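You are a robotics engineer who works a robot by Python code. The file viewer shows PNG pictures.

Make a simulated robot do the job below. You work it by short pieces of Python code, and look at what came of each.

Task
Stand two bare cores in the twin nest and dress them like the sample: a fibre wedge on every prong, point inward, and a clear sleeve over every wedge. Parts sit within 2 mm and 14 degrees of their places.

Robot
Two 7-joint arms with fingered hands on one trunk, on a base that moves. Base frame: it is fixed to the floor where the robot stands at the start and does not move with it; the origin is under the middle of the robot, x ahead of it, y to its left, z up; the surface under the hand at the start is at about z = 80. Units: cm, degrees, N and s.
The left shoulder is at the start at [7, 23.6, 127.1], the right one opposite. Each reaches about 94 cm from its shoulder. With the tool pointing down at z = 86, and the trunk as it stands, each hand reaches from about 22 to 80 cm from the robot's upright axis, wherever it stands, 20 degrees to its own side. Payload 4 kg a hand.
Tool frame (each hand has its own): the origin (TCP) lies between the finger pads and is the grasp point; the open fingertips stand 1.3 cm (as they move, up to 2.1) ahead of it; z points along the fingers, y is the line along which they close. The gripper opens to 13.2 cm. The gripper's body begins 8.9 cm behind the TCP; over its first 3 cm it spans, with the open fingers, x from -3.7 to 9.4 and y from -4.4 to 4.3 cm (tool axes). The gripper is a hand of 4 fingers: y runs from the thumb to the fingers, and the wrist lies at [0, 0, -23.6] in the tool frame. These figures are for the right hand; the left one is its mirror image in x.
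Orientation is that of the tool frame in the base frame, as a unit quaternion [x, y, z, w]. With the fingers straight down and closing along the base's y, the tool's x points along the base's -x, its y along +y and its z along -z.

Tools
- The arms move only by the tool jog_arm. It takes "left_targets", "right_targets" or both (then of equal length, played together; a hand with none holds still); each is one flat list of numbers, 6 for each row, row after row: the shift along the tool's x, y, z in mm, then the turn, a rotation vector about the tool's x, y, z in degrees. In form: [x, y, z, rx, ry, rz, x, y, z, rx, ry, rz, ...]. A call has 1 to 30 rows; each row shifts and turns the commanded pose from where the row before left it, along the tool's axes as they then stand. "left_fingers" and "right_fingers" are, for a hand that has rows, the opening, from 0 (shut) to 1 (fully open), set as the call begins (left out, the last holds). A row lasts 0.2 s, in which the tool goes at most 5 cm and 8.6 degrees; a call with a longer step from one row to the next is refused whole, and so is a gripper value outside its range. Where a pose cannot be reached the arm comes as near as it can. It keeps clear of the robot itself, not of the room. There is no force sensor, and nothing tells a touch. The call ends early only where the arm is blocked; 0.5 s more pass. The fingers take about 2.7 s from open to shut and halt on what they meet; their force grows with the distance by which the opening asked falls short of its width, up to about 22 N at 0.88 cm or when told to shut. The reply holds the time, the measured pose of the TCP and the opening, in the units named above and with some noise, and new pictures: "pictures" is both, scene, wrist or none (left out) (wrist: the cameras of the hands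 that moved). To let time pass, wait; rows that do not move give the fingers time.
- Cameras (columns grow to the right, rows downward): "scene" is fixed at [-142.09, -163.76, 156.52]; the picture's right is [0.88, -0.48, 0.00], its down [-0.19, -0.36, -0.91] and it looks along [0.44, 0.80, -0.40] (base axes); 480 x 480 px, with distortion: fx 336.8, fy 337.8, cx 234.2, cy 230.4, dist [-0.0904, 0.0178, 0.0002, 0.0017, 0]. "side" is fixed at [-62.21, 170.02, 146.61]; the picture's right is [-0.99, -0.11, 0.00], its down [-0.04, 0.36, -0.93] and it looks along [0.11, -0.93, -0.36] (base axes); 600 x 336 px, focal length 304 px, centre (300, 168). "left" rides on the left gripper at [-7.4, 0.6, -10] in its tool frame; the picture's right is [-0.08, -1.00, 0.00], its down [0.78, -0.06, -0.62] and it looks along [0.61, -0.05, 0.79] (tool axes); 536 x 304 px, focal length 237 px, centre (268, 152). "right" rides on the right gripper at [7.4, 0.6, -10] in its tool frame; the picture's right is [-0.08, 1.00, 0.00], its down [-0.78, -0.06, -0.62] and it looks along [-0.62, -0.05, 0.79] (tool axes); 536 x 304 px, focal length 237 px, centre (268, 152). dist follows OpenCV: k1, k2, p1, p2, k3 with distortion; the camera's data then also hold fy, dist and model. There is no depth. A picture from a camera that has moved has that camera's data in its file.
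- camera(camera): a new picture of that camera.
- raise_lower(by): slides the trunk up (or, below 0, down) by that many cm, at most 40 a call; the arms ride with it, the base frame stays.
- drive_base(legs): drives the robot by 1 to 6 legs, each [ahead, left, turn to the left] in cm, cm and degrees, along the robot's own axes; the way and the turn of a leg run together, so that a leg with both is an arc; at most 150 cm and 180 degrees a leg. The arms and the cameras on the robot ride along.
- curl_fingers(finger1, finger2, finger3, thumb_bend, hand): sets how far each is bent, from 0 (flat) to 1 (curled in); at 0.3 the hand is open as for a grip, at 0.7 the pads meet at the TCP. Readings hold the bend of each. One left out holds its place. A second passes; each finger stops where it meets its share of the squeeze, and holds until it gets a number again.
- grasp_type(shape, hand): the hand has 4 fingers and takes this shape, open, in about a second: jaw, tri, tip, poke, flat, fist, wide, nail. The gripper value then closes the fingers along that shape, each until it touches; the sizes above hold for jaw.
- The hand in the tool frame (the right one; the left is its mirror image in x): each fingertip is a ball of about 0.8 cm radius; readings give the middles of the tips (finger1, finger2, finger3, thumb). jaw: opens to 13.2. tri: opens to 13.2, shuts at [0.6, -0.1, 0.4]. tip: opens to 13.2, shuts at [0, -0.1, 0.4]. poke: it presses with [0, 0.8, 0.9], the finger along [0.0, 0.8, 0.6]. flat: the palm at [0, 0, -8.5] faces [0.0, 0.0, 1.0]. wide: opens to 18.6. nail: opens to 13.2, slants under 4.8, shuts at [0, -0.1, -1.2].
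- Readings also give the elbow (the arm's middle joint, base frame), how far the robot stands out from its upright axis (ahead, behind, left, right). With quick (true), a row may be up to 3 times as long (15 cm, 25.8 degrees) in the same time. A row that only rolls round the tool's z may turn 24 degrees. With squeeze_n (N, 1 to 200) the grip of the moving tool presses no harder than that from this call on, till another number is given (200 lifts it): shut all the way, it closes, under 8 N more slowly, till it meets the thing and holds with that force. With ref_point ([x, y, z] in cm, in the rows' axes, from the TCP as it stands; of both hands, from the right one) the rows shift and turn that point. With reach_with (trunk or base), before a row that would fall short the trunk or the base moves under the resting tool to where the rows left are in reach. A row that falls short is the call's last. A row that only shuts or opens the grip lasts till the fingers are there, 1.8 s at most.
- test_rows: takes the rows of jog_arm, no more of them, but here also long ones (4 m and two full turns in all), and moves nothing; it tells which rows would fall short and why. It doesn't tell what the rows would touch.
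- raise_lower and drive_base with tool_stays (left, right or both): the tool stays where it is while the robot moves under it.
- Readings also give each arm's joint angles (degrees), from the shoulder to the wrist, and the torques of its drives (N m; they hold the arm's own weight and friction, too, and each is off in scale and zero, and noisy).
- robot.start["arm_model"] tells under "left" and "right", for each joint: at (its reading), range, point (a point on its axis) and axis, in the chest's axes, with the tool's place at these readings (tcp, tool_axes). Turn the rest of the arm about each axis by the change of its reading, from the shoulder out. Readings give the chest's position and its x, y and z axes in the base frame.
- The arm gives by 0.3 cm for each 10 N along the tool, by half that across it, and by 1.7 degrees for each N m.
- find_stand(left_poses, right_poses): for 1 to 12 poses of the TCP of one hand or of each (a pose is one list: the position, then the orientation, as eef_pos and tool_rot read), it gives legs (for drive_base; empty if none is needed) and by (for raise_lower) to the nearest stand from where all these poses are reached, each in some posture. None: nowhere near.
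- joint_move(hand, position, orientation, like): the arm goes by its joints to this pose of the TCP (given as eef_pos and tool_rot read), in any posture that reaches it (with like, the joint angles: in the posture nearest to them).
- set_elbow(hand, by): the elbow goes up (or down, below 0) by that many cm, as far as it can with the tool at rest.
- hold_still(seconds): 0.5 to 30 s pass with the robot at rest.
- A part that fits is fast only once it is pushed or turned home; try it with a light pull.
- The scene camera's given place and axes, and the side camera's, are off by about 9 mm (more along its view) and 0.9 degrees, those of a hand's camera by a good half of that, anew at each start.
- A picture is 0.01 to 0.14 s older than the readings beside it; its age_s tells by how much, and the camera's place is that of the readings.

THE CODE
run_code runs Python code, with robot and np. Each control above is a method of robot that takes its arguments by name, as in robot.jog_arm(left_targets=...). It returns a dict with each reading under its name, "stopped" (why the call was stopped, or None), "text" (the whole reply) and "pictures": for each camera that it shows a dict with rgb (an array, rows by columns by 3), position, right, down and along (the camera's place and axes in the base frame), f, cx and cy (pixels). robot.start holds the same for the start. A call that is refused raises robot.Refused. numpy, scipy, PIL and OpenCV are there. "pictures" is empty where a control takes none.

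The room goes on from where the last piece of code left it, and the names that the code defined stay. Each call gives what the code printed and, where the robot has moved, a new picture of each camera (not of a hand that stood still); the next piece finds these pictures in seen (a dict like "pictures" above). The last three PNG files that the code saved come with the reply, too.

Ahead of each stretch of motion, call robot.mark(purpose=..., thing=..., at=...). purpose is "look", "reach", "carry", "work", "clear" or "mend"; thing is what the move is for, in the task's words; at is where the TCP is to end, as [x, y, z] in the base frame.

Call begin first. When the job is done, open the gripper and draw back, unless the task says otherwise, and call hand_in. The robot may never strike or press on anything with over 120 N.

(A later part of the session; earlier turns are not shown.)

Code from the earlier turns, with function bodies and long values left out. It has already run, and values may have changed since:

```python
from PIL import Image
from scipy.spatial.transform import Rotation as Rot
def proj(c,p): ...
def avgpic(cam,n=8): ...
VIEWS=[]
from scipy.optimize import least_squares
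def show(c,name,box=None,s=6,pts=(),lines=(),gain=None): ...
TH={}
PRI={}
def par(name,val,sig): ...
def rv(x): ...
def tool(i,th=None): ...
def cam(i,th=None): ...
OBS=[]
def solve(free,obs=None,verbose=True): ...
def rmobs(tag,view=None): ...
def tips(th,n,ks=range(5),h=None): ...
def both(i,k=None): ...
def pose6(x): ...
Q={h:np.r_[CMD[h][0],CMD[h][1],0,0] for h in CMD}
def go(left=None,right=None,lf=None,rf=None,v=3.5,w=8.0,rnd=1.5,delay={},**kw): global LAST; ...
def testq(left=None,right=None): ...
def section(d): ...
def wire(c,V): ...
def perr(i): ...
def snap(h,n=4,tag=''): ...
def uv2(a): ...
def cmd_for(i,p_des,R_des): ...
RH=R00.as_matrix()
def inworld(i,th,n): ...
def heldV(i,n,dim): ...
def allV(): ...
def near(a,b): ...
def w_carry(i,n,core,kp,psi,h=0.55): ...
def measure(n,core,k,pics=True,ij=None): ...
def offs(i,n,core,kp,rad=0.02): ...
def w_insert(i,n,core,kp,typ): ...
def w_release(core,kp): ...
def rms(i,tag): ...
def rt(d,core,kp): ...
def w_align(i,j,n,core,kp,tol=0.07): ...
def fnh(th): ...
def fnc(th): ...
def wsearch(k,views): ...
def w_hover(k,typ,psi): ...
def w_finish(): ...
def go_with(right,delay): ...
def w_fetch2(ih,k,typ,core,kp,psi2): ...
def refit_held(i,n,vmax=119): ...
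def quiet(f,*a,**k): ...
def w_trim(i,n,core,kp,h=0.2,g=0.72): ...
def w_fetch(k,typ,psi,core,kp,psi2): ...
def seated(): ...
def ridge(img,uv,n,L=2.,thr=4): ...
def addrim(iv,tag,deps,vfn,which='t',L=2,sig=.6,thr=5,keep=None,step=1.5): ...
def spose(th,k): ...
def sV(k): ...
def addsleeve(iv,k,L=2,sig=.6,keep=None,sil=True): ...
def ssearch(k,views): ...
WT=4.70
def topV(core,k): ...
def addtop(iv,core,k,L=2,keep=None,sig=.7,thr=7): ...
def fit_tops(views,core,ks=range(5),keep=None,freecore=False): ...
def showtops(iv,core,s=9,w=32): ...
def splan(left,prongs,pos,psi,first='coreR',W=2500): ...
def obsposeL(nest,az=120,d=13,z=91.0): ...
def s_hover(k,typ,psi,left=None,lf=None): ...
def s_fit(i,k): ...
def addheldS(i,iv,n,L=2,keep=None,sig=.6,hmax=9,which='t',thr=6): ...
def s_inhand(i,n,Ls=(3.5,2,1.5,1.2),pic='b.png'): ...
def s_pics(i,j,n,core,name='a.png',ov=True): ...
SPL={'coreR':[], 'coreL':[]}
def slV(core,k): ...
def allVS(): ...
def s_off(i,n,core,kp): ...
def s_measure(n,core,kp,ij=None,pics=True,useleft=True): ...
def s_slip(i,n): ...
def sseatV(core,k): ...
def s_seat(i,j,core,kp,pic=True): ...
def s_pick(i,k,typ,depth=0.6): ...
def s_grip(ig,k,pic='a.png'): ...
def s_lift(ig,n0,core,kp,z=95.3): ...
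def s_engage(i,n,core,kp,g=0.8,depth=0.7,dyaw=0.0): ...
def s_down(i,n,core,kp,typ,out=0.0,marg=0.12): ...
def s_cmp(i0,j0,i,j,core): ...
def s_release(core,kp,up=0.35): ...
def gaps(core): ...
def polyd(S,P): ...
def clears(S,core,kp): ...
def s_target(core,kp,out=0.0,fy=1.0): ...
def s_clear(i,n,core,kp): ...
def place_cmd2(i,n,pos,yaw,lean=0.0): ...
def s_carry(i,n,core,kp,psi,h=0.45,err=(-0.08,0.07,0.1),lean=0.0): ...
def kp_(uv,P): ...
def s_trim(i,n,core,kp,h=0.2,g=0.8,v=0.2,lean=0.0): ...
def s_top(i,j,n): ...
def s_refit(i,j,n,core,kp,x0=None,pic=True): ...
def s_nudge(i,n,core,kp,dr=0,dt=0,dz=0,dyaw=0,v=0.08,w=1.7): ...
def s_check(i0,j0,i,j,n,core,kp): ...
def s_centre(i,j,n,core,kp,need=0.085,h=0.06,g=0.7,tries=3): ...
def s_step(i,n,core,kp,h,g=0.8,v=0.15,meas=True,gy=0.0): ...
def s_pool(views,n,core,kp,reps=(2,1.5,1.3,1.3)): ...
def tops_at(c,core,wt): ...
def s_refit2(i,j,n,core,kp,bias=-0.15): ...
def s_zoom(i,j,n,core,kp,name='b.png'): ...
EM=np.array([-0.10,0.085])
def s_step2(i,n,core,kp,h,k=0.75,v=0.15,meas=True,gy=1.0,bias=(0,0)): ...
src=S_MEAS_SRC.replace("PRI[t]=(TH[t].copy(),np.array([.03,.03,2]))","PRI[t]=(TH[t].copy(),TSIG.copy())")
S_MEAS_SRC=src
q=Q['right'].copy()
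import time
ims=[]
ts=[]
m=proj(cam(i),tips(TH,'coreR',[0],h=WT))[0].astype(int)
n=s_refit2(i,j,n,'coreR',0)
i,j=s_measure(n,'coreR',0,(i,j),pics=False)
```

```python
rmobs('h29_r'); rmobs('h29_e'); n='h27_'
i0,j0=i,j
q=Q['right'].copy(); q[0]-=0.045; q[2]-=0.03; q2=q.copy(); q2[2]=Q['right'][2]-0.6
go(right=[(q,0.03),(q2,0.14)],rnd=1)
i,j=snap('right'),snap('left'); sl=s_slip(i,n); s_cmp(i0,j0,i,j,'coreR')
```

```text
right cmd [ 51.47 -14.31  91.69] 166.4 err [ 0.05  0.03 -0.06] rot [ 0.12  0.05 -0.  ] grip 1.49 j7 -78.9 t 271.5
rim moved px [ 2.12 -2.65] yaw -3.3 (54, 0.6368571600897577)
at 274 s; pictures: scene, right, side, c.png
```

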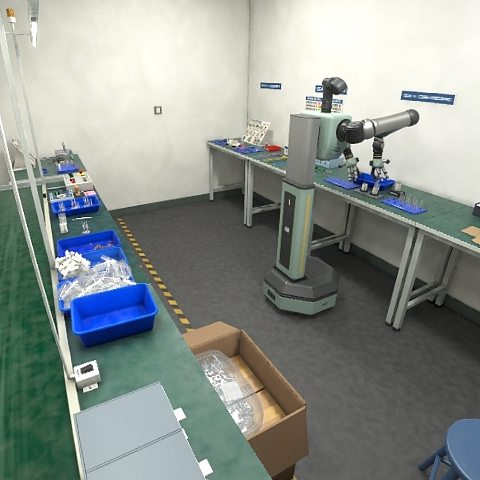

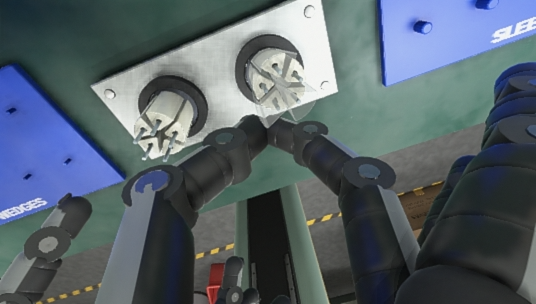

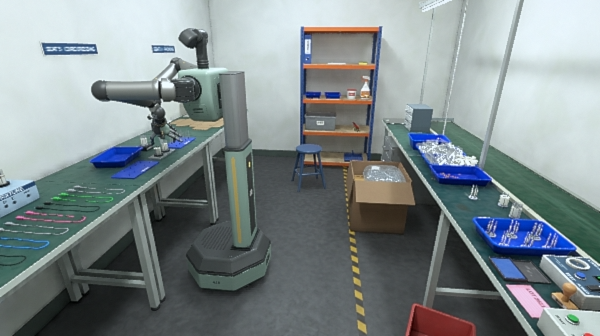

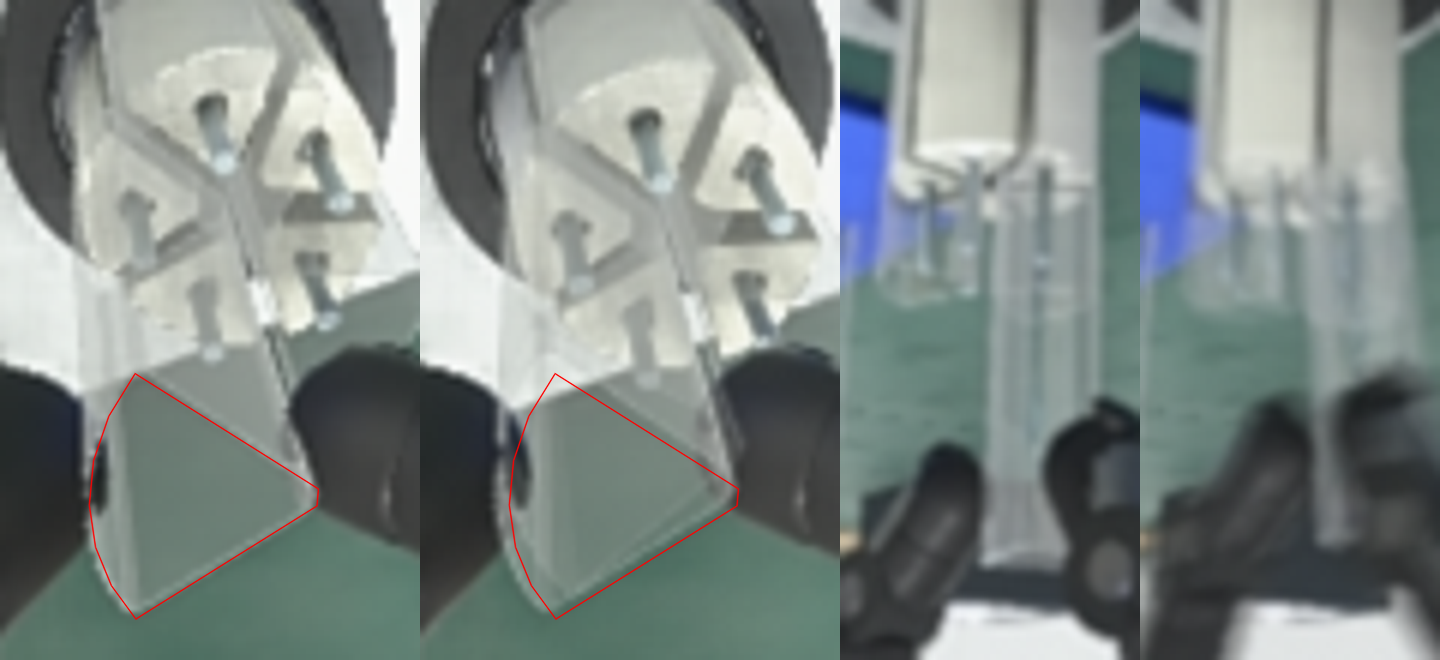

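```python
r=robot.camera(camera='right'); print(r['text'][:300])
i,j=snap('right',8),snap('left',8)
m=proj(cam(j),tips(TH,'coreR',h=WT).mean(0))[0].astype(int)
Image.fromarray(np.hstack([show(cam(i),None,(230,30,325,150),7),show(cam(j),None,(m[0]-40,m[1]-60,m[0]+40,m[1]+60),7)])).save('b.png')
show(cam(j),'a.png',None,2);
```

```text
taken
at 274 s; pictures: b.png, a.png
```

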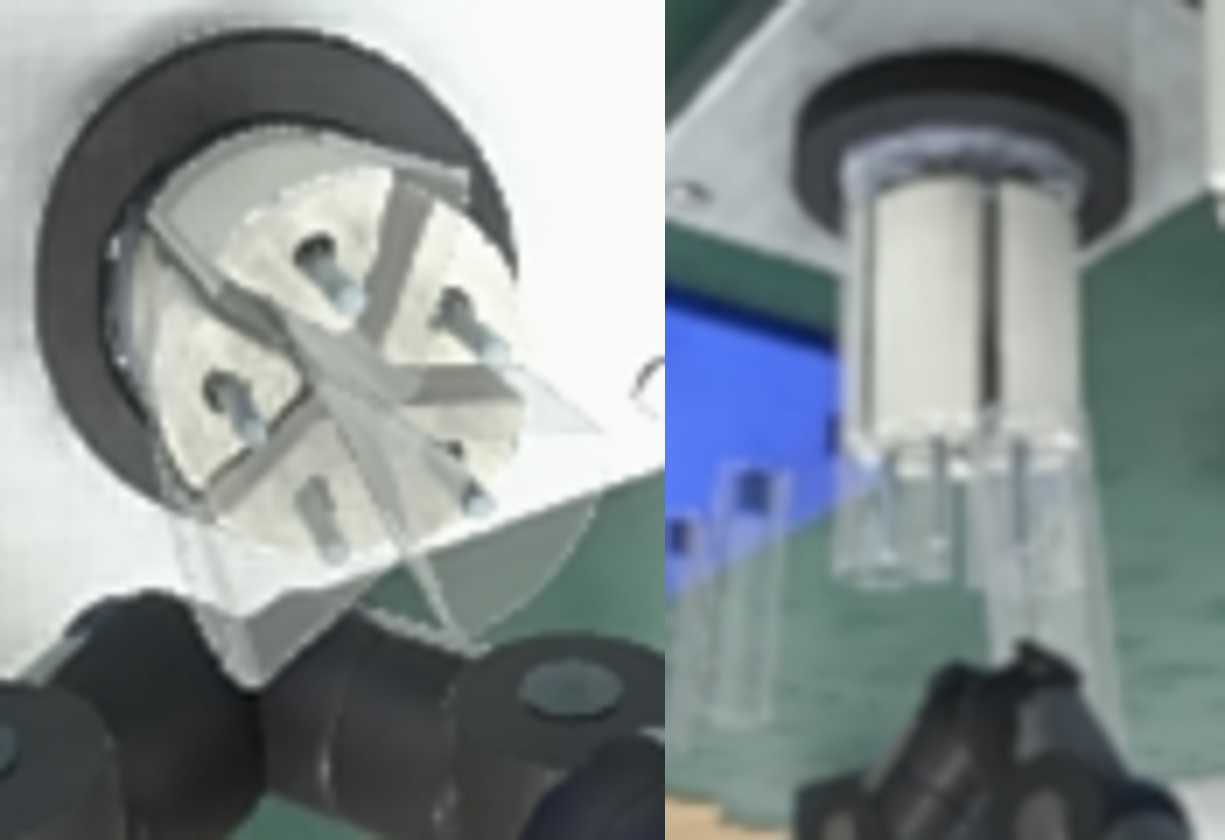

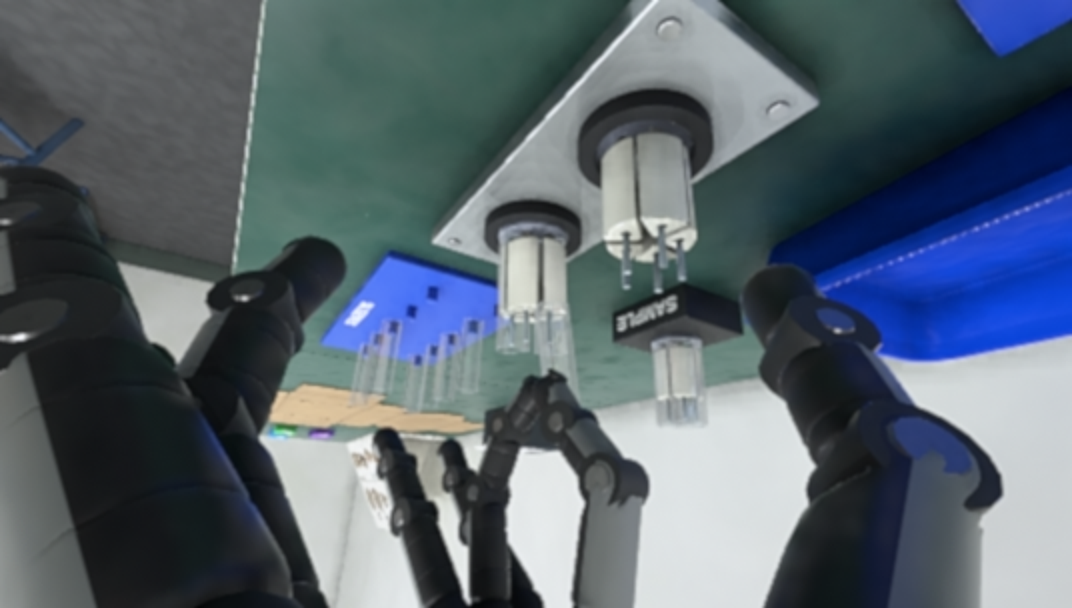

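```python
q=Q['right'].copy(); q[:2]+=1.7*uv2(166.4)
robot.mark(purpose='mend',thing='clear sleeve',at=[float(x) for x in q[:3]])
go(right=[(q,0.17)],rnd=1.5)
i,j=snap('right',6),snap('left',6)
Image.fromarray(np.hstack([show(cam(i),None,(230,15,325,135),7),show(cam(j),None,(m[0]-40,m[1]-60,m[0]+40,m[1]+60),7)])).save('b.png')
```

```text
right cmd [ 49.81 -13.91  91.69] 166.4 err [-0.22  0.03  0.04] rot [ 0.12  0.05 -0.  ] grip 0.02 j7 -75.7 t 277.1
at 277 s; pictures: scene, right, side, b.png
```

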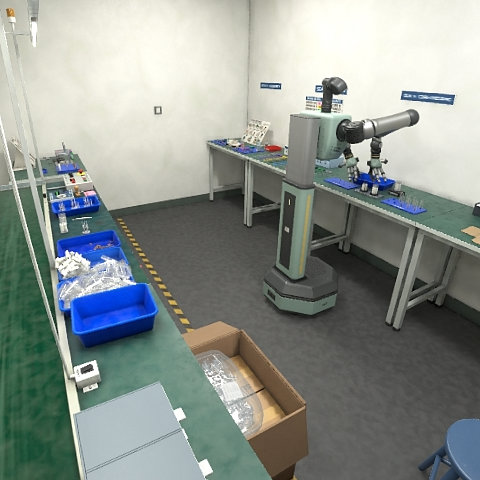

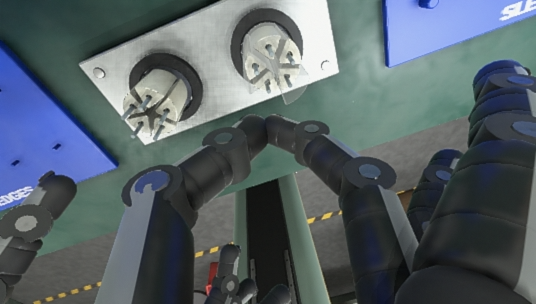

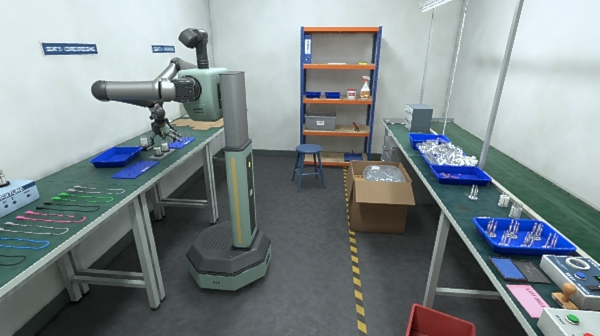

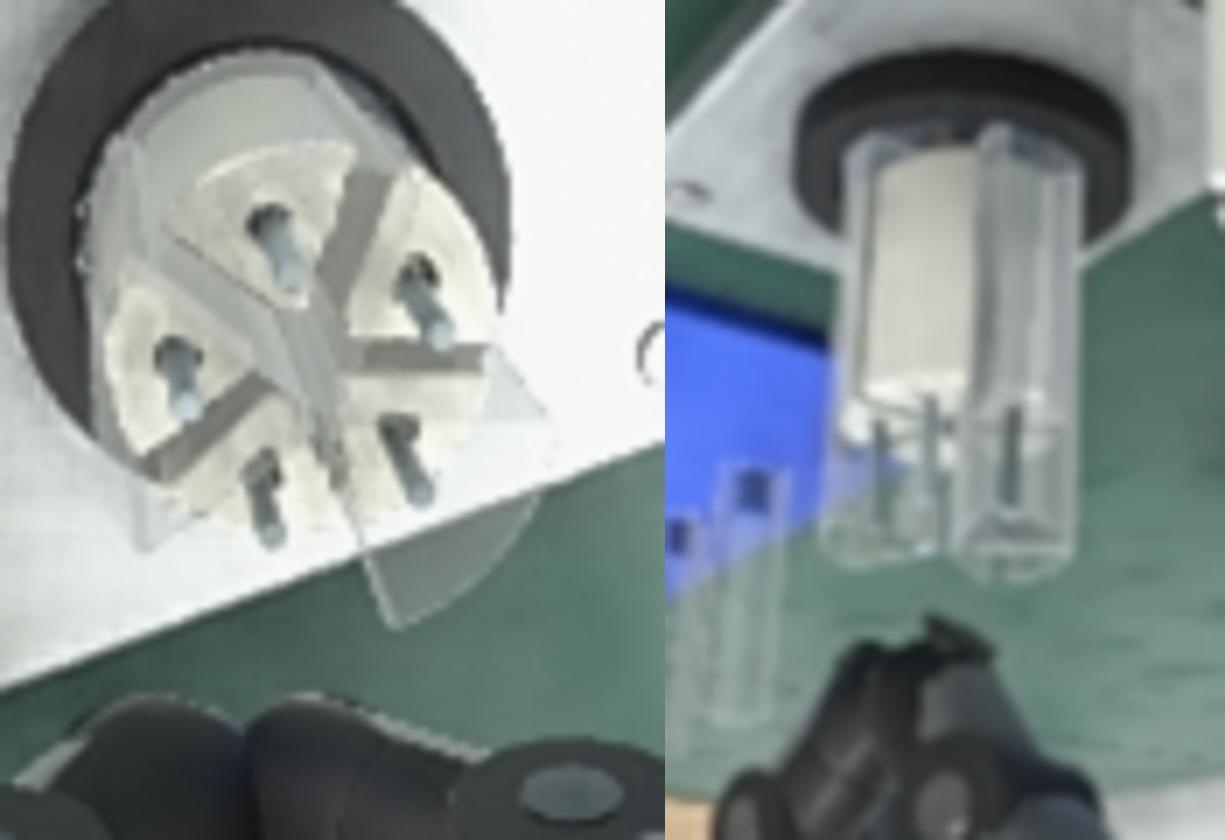

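```python
SPL['coreR'].append(0); par('ucoreR0',[0,0,.09,0,0,0],np.array([.1,.1,.5,5,1.2,1.2]))
def s_seats(i,j,core,ks=None,pic=True):
    ks=SPL[core] if ks is None else ks
    for k in ks:
        u='u%s%d'%(core,k); vf=sseatV(core,k); par(u,[0,0,.09,TH['t%s%d'%(core,k)][2]*.7,0,0],np.array([.1,.1,.5,5,1.2,1.2]))
        for L in (2.5,2,1.5,1.2):
            addrim(i,u+'r',[u],vf,'t',L,.6,thr=4,keep=both(i))
            addrim(j,u+'r',[u],vf,'t',min(L,1.5),.7,thr=2,keep=both(j),step=1)
            s=solve([u],obs=[o for o in OBS if o['tag'].startswith(u) and o['view'] in (i,j)],verbose=False)
        V=vf(TH); print(u,np.round(TH[u],2).tolist(),'top z %.2f'%V[len(V)//2:,2].mean(),np.round(rms(i,u+'r'),2),np.round(rms(j,u+'r'),2))
    if pic:
        m=proj(cam(j),tips(TH,core,h=WT).mean(0))[0].astype(int); m2=proj(cam(i),tips(TH,core,h=WT).mean(0))[0].astype(int)
        L=lambda iv:[[wire(cam(iv),sseatV(core,k)(TH))[1] for k in ks],[wire(cam(iv),topV(core,k)(TH))[1] for k in range(5)]]
        a=show(cam(i),None,(m2[0]-45,m2[1]-50,m2[0]+45,m2[1]+55),8,lines=L(i),pts=[proj(cam(i),tips(TH,core))]); b=show(cam(j),None,(m[0]-35,m[1]-60,m[0]+35,m[1]+45),8,lines=L(j)[:1],pts=[proj(cam(j),tips(TH,core))])
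        Image.fromarray(np.hstack([a,b])).save('c.png')
s_seat(i,j,'coreR',0,pic=False); s_seat(i,j,'coreR',0,pic=False); s_seats(i,j,'coreR'); print(gaps('coreR'))
```

```text
core [51.267, -15.218, 81.576, 68.57] seat [-0.06, -0.0, 0.08, 4.31, -0.25, 0.5] +- [0.08, 0.07, 0.02, 0.8, 0.65, 0.64] top z 88.23 (45, 0.4620356810782312) (29, 0.33576664995195166)
[[0.15, -0.0, 4.07], [0.01, 0.09, 6.0], [0.07, 0.02, 1.66], [0.09, -0.02, -2.63], [0.04, -0.0, 1.71]]
core [51.275, -15.202, 81.578, 68.513] seat [-0.06, -0.0, 0.08, 4.41, -0.29, 0.51] +- [0.08, 0.07, 0.02, 0.8, 0.65, 0.64] top z 88.23 (45, 0.45867275093015597) (29, 0.3074189507509342)
[[0.15, -0.03, 8.36], [0.02, 0.09, 8.33], [0.06, 0.03, 1.37], [0.1, -0.02, -2.07], [0.03, -0.01, 2.13]]
ucoreR4 [-0.05, -0.01, 0.07, -0.96, 0.02, -0.43] top z 88.21 [53.    0.48] [28.    0.29]
ucoreR2 [-0.02, -0.02, 0.11, 2.64, -0.28, -0.36] top z 88.26 [37.    0.42] [26.    0.26]
ucoreR0 [-0.06, -0.02, 0.08, 5.21, -0.3, 0.65] top z 88.23 [45.    0.43] [29.   0.3]
[[0.46, 0.46], [0.16, 0.33], [0.26, 0.35], [0.41, 0.31], [0.45, 0.3]]
at 277 s; pictures: c.png
```

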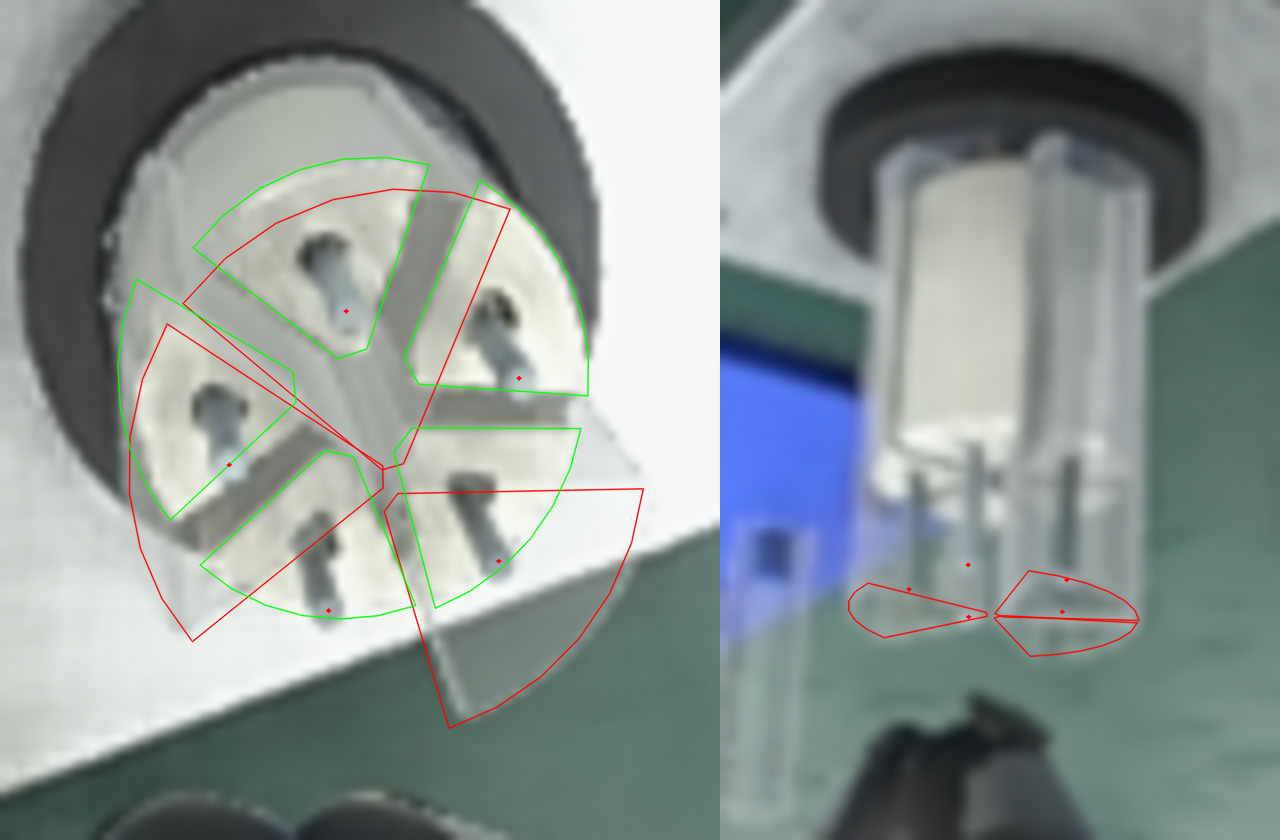

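```python
i=s_hover(2,'A',158)
```

```text
right cmd [ 50.63 -38.18  89.4 ] 157.7 err [-0.2  -0.02 -0.1 ] rot [ 0.01 -0.08  0.11] grip 2.55 j7 -109.5 t 279.6
s 2 [ 50.55 -38.25 247.1 ] (46, 0.3882193228640103) (102, 0.40235319886259396)
235 right cmd [-0.09 -0.02 -0.13] read [ 0.11 -0.   -0.03] campl [ 0.26  0.06 -0.01] rot [0.07 0.07 0.17]
at 280 s; pictures: scene, right, side, a.png
```

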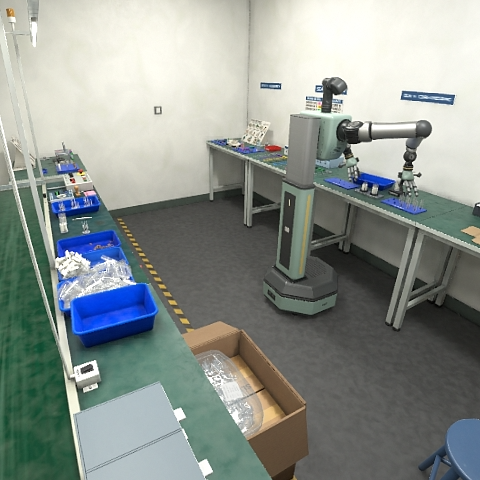

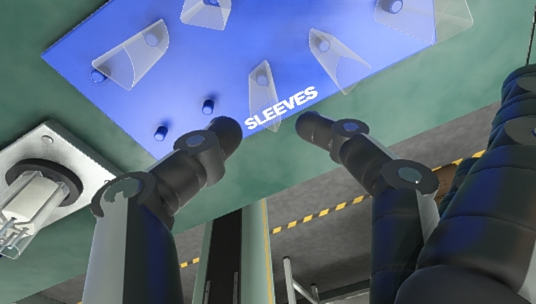

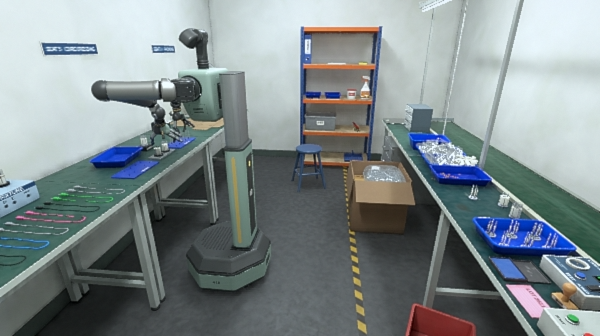

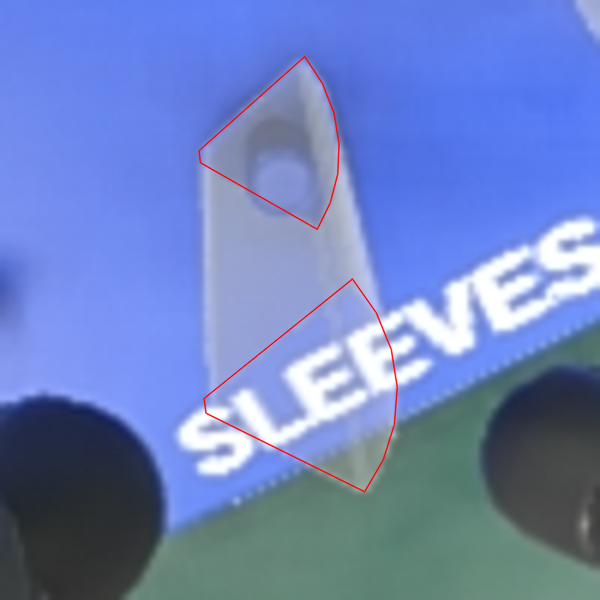

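```python
def s_take(i,k,typ,core,kp):
    ig=s_pick(i,k,typ); n0=s_grip(ig,k,pic=None); z=PRI[n0][0][2]+0.03
    if not(np.abs(TH[n0]-PRI[n0][0])[:3].max()<0.3): print('CHECK GRIP'); s_inhand(ig,n0,Ls=(1.2,),pic='a.png'); return ig,n0
    i,n=s_lift(ig,n0,core,kp)
    z=0.65*z+0.35*TH[n][2]
    PRI[n]=(np.r_[TH[n][:2],z,TH[n][3:]],np.array([.3,.3,.004,8,4,4])); s_inhand(i,n,Ls=(2,1.5,1.2))
    return i,n
i,n=s_take(i,2,'A','coreR',3)
```

```text
right cmd [ 50.64 -38.22  87.28] 156.9 err [-0.31  0.01 -0.08] rot [0.26 0.27 0.21] grip 2.55 j7 -110.4 t 280.8
right cmd [ 50.64 -38.22  87.28] 156.9 err [-0.3  -0.01 -0.07] rot [0.12 0.18 0.21] grip 1.41 j7 -110.3 t 281.9
[0.08, 1.51, 0.54] [0.0, -1.75, 0.39] None
236 right cmd [-0.12 -0.07 -0.11] read [ 0.18 -0.06 -0.03] campl [ 0.24 -0.07 -0.09] rot [0.25 0.22 0.17]
expected [-0.034, -0.487, -6.441, 89.989, -3.898, 0.209]
in hand h30_ [0.011, -0.353, -6.512, 91.067, -3.892, 0.832] +- [0.017, 0.008, 0.032, 0.458, 0.097, 0.173] (58, 0.4110820582203022) (126, 0.33102151098400373)
right cmd [ 50.64 -38.22  95.3 ] 156.9 err [-0.13 -0.07  0.13] rot [0.26 0.27 0.21] grip 1.44 j7 -109.1 t 283.6
in hand h31_ [0.022, -0.242, -6.449, 91.148, -2.773, 0.197] +- [0.016, 0.008, 0.028, 0.441, 0.091, 0.158] (63, 0.31324243521880496) (123, 0.4322126749733655)
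in hand h31_ [0.008, -0.233, -6.424, 91.601, -2.671, 0.16] +- [0.013, 0.009, 0.004, 0.433, 0.1, 0.129] (64, 0.3328727351332483) (122, 0.44460243033687596)
at 284 s; pictures: scene, right, side, b.png
```

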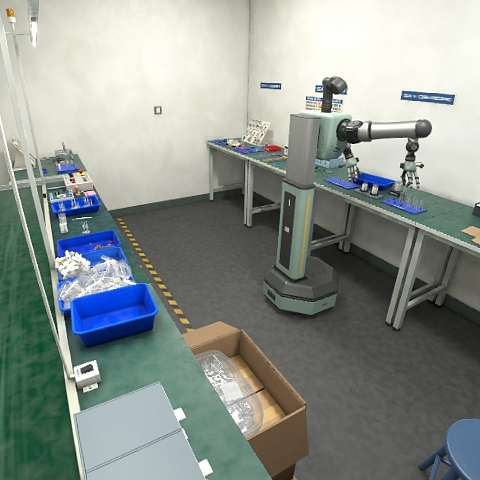

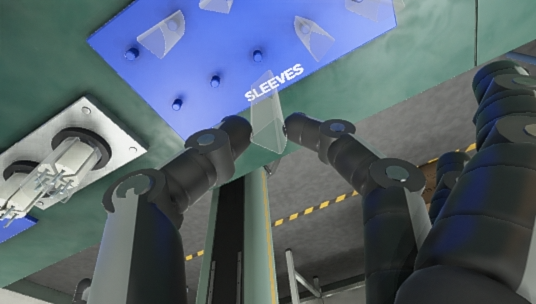

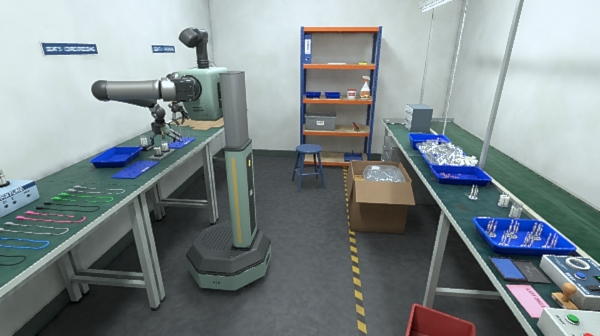

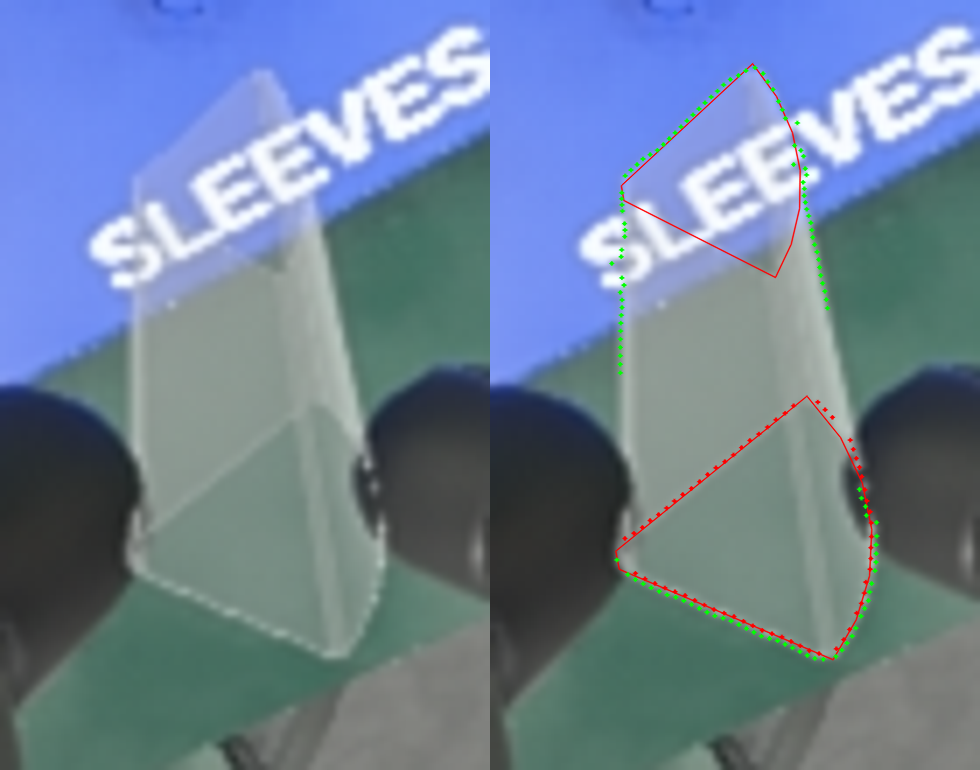

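```python
def lpose(core,kp,dr,dt,dyaw,z,th,side):
    a=TH[core][3]+72*kp; t=tips(TH,core,[kp],h=WT)[0]
    ax=uv2(a+50*side+90); R=rv([ax[0]*th,ax[1]*th,0])@rv([0,0,a+dyaw])
    return np.r_[t[:2]+dr*uv2(a)+dt*uv2(a+90),t[2]+z],R
def lverts(p,R):
    s=section(TH['sdim']); return np.c_[s,np.zeros(len(s))]@R.T+p
def lclear(B,core,kp,side):
    """clearances of the wedge's corners to the mouth's walls (centre line): low side (apex end, outer end), arc (low..high end), third side (apex end, outer end); neighbours"""
    m=len(B); W=topV(core,kp)(TH)[m:,:2]; S=B[:,:2]
    def ln(A,Bq,P): D=Bq-A; return (P-A)@np.array([-D[1],D[0]])/np.linalg.norm(D)
    neg=ln(S[1],S[2],W[[1,2]]); pos=ln(S[-1],S[0],W[[0,-1]])
    arc=np.array([min(ln(S[k],S[k+1],w) for k in range(2,m-1)) for w in W[2:]])
    nb={}
    for s in (-1,1):
        N=topV(core,(kp+s)%5)(TH)[m:,:2]
        nb[s]=None if (kp+s)%5 in SPL[core] else -(ln(S[1],S[2],N[[0,-1]]) if s<0 else ln(S[-1],S[0],N[[1,2]]))
    low,third=(pos,neg) if side>0 else (neg,pos)
    zt=TH[core][2]+WT
    return dict(low=low,arc=arc[::-1] if side>0 else arc,third=third,nlow=nb[side],nthird=nb[-side],zlow=B[-1 if side>0 else 2,2]-zt,zthird=B[[0,2 if side>0 else -1],2].min()-zt)
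def lshow(c): print({k:(None if v is None else np.round(v,2).tolist()) for k,v in c.items()})
def lplan(core,kp,side,th=8.0):
    x=TH['t%s%d'%(core,kp)]; dy=0.3*x[2]
    def f(u):
        c=lclear(lverts(*lpose(core,kp,u[0],u[1],dy,0,th,side)),core,kp,side)
        want=0.19 if c['nlow'] is None else min(0.19,(c['low'][1]+c['nlow'][1])/2)
        return [c['arc'][:5].min()-0.23,min(c['low'][1],c['low'][0]+0.08)-want]
    u=least_squares(f,[0.1,0]).x; start=(u[0],u[1],dy)
    nb=(kp-side)%5 in SPL[core]
    end=(min(-0.10,x[0]-0.2) if x[0]>0.05 else -0.14,0.5*x[1]-side*(0.07 if nb else 0.0),dy*0.5)
    return start,end
def cmd_pose(i,n,p,R):
    q,Rq=pose6(TH[n]); RHw=R@Rq.T
    c=cmd_for(i,np.array(p)-RHw@q,Rot.from_matrix(RHw@RH)); return c
def held_c(i,n,core,kp,side):
    V=heldV(i,n,'sdim')(TH); return lclear(V[:len(V)//2],core,kp,side)
def prong_gap(p,R,core,kp):
    t=tips(TH,core,[kp])[0]+[0,0,.05]; loc=R.T@(t-p); return float(polyd(section(TH['sdim']),loc[None,:2])[0])-0.2
print(TH['tcoreR3'],TH['coreR'])
st,en=lplan('coreR',3,1); print(np.round(st,3),np.round(en,3))
for u in (st,en):
    p,R=lpose('coreR',3,*u,0.04,8,1); lshow(lclear(lverts(p,R),'coreR',3,1)); print('prong',prong_gap(p,R,'coreR',3)); q=cmd_pose(i,n,p,R); q[3]=near(q[3],194); print(q)
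print(testq(right=[q]))
```

```text
[ 0.1  -0.02 -2.07] [ 51.27 -15.2   81.58  68.51]
[ 0.18  0.1  -0.62] [-0.1  -0.08 -0.31]
{'low': [0.16, 0.19], 'arc': [0.28, 0.28, 0.26, 0.25, 0.23, 0.21, 0.2], 'third': [-0.03, -0.06], 'nlow': None, 'nthird': None, 'zlow': -0.12, 'zthird': 0.12}
prong 0.04425943940579366
[ 52.65 -16.71  92.62 192.29   2.02  -6.29]
{'low': [0.17, 0.21], 'arc': [-0.05, -0.05, -0.04, -0.02, -0.0, 0.02, 0.05], 'third': [0.29, 0.25], 'nlow': None, 'nthird': None, 'zlow': -0.12, 'zthird': 0.12}
prong 0.3571978205538336
[ 52.4  -16.49  92.62 192.6    2.05  -6.26]
every row is in reach
at 284 s; pictures: scene, side
```

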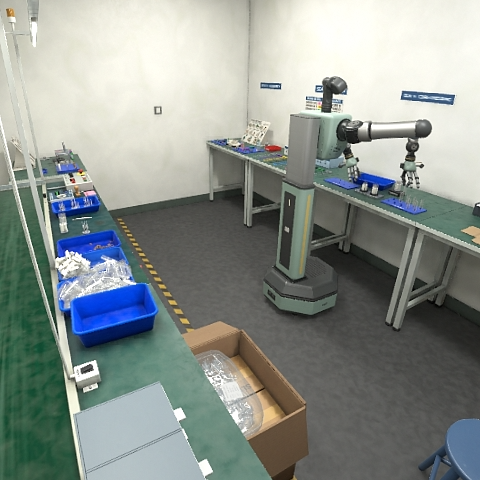

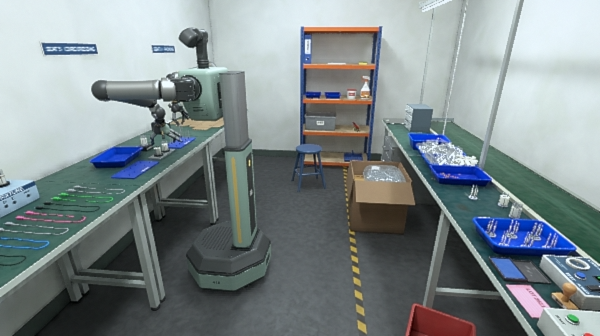

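```python
def lplan(core,kp,side,th=8.0):
    x=TH['t%s%d'%(core,kp)]; dy=0.3*x[2]
    def f(u):
        c=lclear(lverts(*lpose(core,kp,u[0],u[1],dy,0,th,side)),core,kp,side)
        want=0.175 if c['nlow'] is None else min(0.175,(c['low'][1]+c['nlow'][1])/2)
        return [c['arc'][:5].min()-0.21,min(c['low'][1],c['low'][0]+0.08)-want]
    u=least_squares(f,[0.1,0]).x; start=(u[0],u[1],dy)
    nb=(kp-side)%5 in SPL[core]
    end=(-0.10 if x[0]>0.05 else -0.13,0.5*x[1]-side*(0.07 if nb else 0.0),dy*0.5)
    return start,end
def l_carry(i,n,core,kp,psi,side,th=8.0,h=0.42,err=(-0.10,0.08,0.09),left=None):
    st,en=lplan(core,kp,side,th); nb=[s for s in (-1,1) if (kp+s)%5 in SPL[core]]
    out=0.35 if nb else st[0]; dt=-0.08*sum(nb) if nb else st[1]*.5
    c=VIEWS[i]; e=np.r_[tool(i)[0]-c['q'][:3]-np.array(err),0,0,0]; zt=TH[core][2]+WT
    def cmd(dr,dt,dy,z,th): q=cmd_pose(i,n,*lpose(core,kp,dr,dt,dy,z,th,side))+e; q[3]=near(q[3],psi); return q
    q1=cmd(out,dt,0,89.05-zt,th*.8); d=q1[:2]-Q['right'][:2]; q1[:2]-=0.3*d/np.linalg.norm(d)
    q2=cmd(out,dt,0,88.6-zt,th); q3=cmd(out,dt,0,87.8-zt,th); q4=cmd(*st,h+.35,th); q=cmd(*st,h,th)
    go(right=[q1,(q2,0.5),(q3,0.5),(q4,0.5),(q,0.35)],v=3.0,rnd=1.5,left=left)
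    return snap('right'),snap('left')
TSIG=np.array([.05,.05,4])
def l_measure(n,core,kp,side,ij=None):
    i,j=ij or (snap('right'),snap('left'))
    quiet(s_measure,n,core,kp,(i,j),False); i,j=quiet(s_measure,n,core,kp,(i,j)); 
    p,R=inworld(i,TH,n); a=TH[core][3]+72*kp; d=p-tips(TH,core,[kp],h=WT)[0]
    print('pose r,t',np.round(rt(d,core,kp),3),'z %.2f'%d[2],'err',np.round(tool(i)[0]-VIEWS[i]['q'][:3],2),'rim',np.round(rms(i,n+'r'),2)); lshow(held_c(i,n,core,kp,side)); s_zoom(i,j,n,core,kp)
    return i,j
ij=l_carry(i,n,'coreR',3,194,1); i,j=l_measure(n,'coreR',3,1,ij); print(lplan('coreR',3,1))
```

```text
right cmd [ 52.58 -16.84  92.98] 192.3 err [-0.12  0.06 -0.02] rot [ 0.15 -0.03 -0.11] grip 1.44 j7 -118.6 t 286.5
off [0.231, -0.101, 0.423] rt [0.155, 0.198] yaw 0.4 tilt [3.5, 7.1] | hand [0.01, -0.24, -6.42, 91.36, -2.71, 0.04] core [51.273, -15.206, 81.577, 68.428] top [0.03, -0.0, -1.42]
off [0.228, -0.108, 0.415] rt [0.161, 0.194] yaw 0.5 tilt [3.5, 7.1] | hand [0.01, -0.24, -6.42, 91.33, -2.72, 0.03] core [51.266, -15.215, 81.578, 68.453] top [0.01, 0.01, -1.56]
pose r,t [0.12 0.2 ] z 0.41 err [0.   0.12 0.09] rim [61.    0.33]
{'low': [0.2, 0.21], 'arc': [0.36, 0.34, 0.31, 0.28, 0.24, 0.2, 0.19], 'third': [-0.11, -0.13], 'nlow': None, 'nthird': None, 'zlow': 0.25, 'zthird': 0.5}
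((np.float64(0.057497642491269395), np.float64(0.10358063497584165), np.float64(-0.4668601438730578)), (-0.13, np.float64(-0.06504581781456116), np.float64(-0.2334300719365289)))
at 289 s; pictures: scene, right, side, a.png, b.png
```

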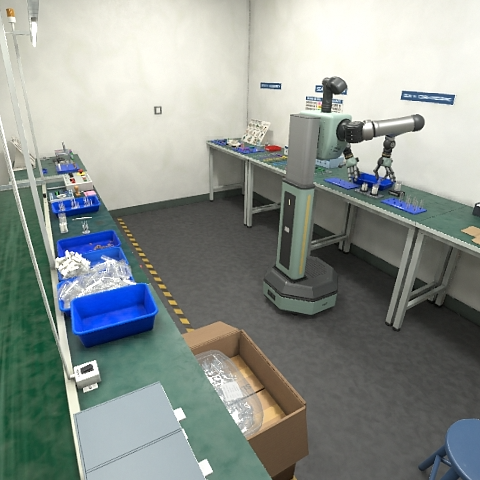

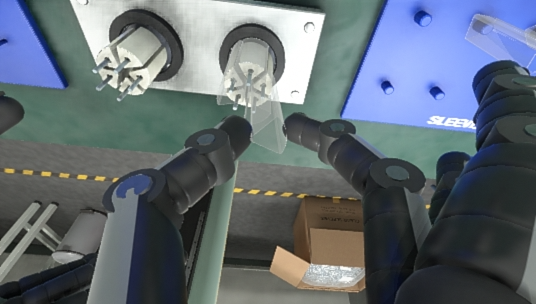

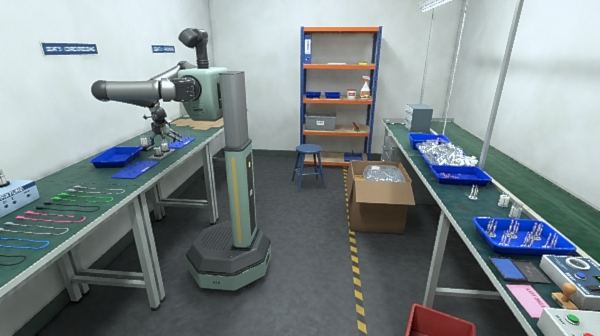

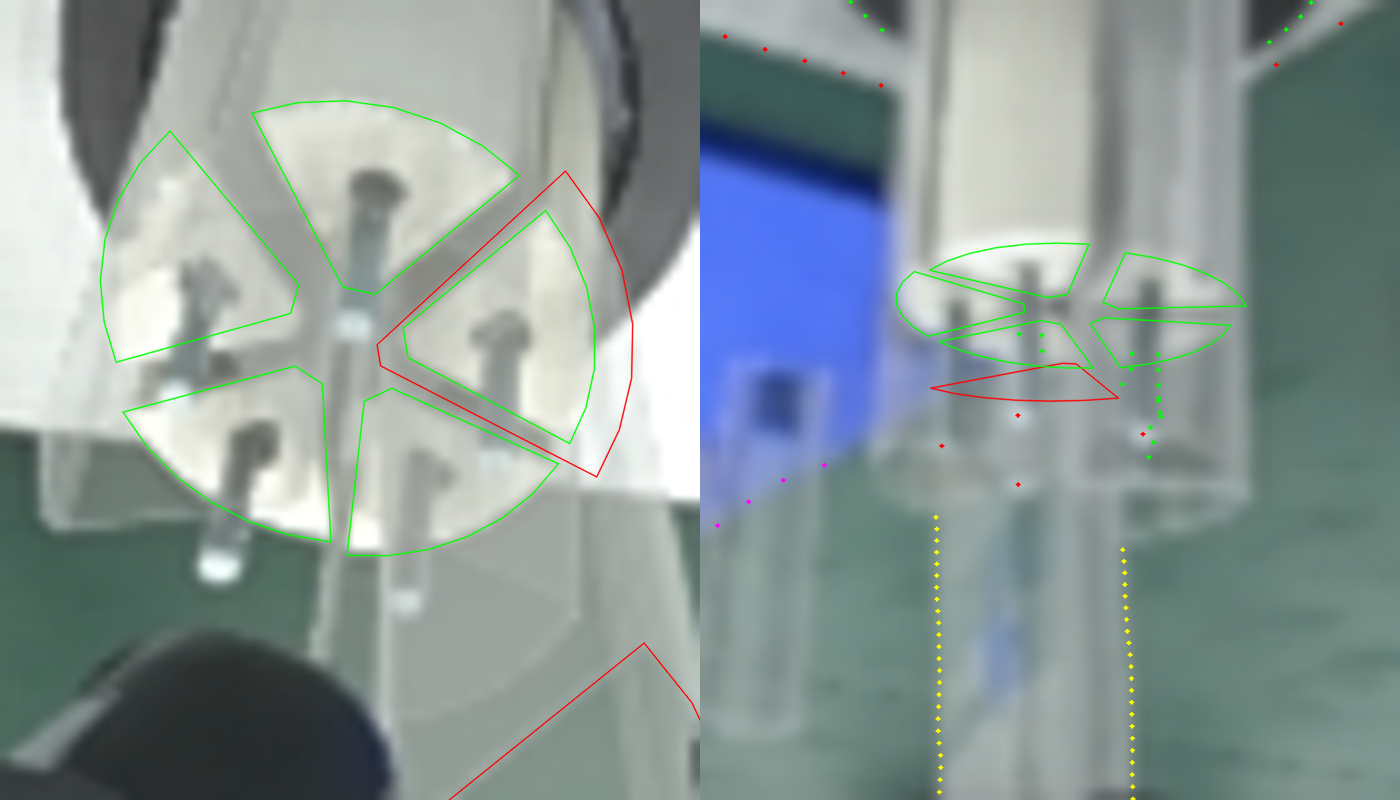

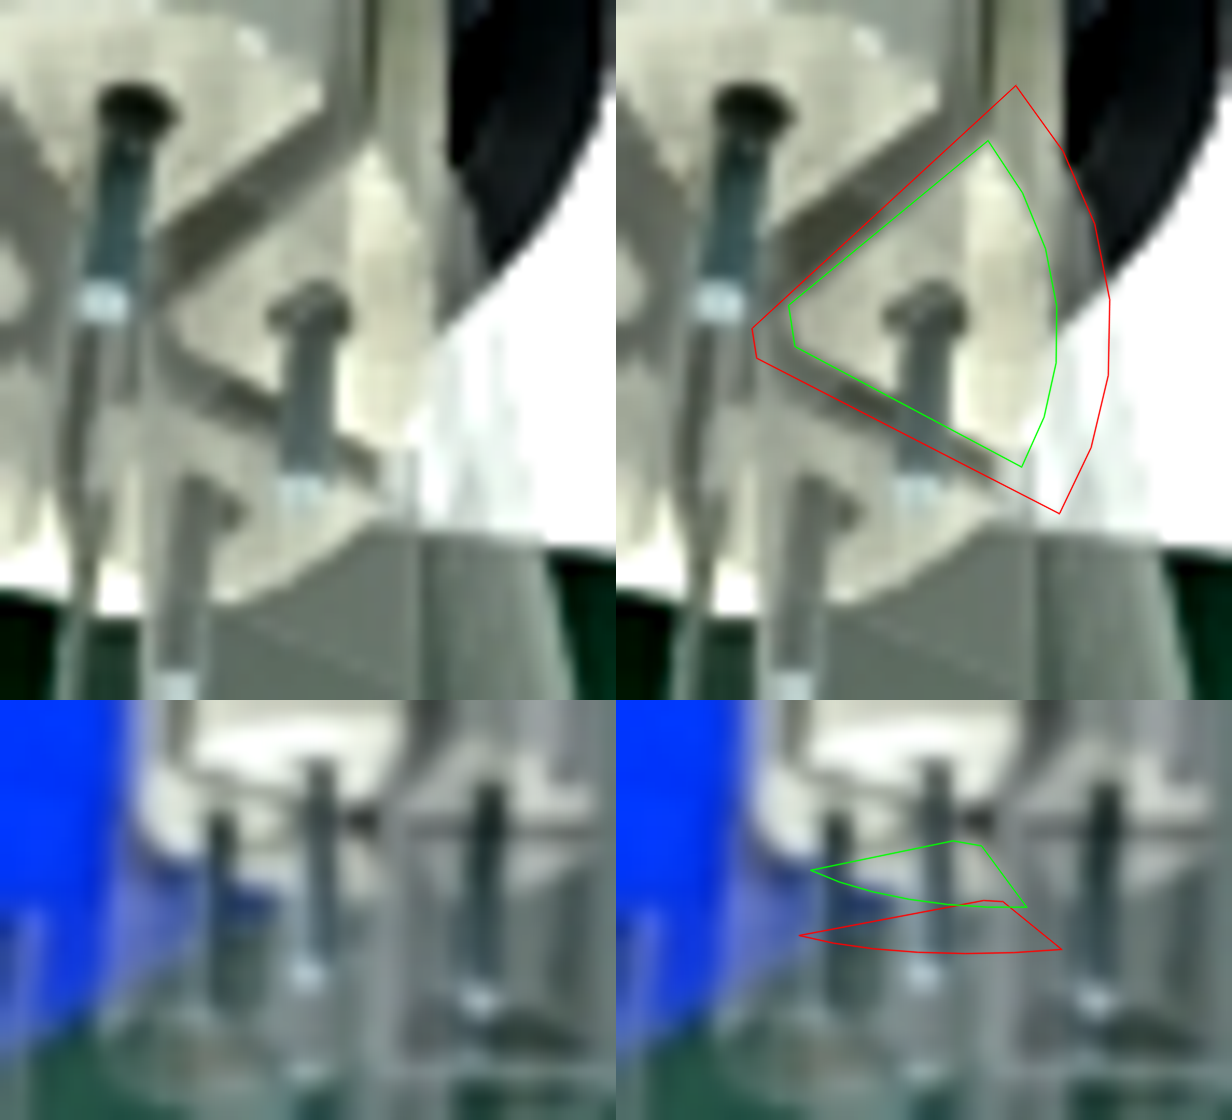

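```python
def l_cmd(i,n,core,kp,side,u,z,th,k=0.4):
    q=cmd_pose(i,n,*lpose(core,kp,*u,z,th,side)); q[3]=near(q[3],Q['right'][3])
    e=(tool(i)[0]-VIEWS[i]['q'][:3]); q[:3]+=k*(e-np.r_[EM,0.09]); return q
def l_hook(i,n,core,kp,side,th=8.0,z=0.04,plan_=None):
    st,en=plan_ or lplan(core,kp,side,th)
    q1=l_cmd(i,n,core,kp,side,st,z+0.15,th); q2=l_cmd(i,n,core,kp,side,st,z,th); q3=l_cmd(i,n,core,kp,side,en,z-0.02,th)
    go(right=[(q1,0.14),(q2,0.1),(q3,0.08)],w=2,rnd=1)
    return l_measure(n,core,kp,side)
i,j=l_hook(i,n,'coreR',3,1)
```

```text
right cmd [ 52.3  -16.65  92.58] 193.1 err [-0.23 -0.1   0.06] rot [0.13 0.06 0.09] grip 1.44 j7 -119.1 t 290.5
off [-0.104, -0.002, 0.027] rt [-0.024, -0.102] yaw 1.2 tilt [3.5, 7.3] | hand [0.0, -0.24, -6.42, 91.22, -2.74, 0.04] core [51.245, -15.23, 81.582, 68.326] top [0.04, -0.02, -1.25]
off [-0.102, 0.005, 0.033] rt [-0.031, -0.098] yaw 0.5 tilt [3.5, 7.3] | hand [0.0, -0.24, -6.42, 91.22, -2.74, 0.04] core [51.244, -15.234, 81.584, 68.576] top [0.04, -0.03, -0.82]
pose r,t [-0.04 -0.13] z 0.03 err [-0.09 -0.02  0.11] rim [62.    0.17]
{'low': [0.07, 0.08], 'arc': [0.05, 0.07, 0.08, 0.1, 0.12, 0.14, 0.17], 'third': [0.23, 0.22], 'nlow': None, 'nthird': None, 'zlow': -0.13, 'zthird': 0.12}
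at 291 s; pictures: scene, right, side, a.png, b.png
```

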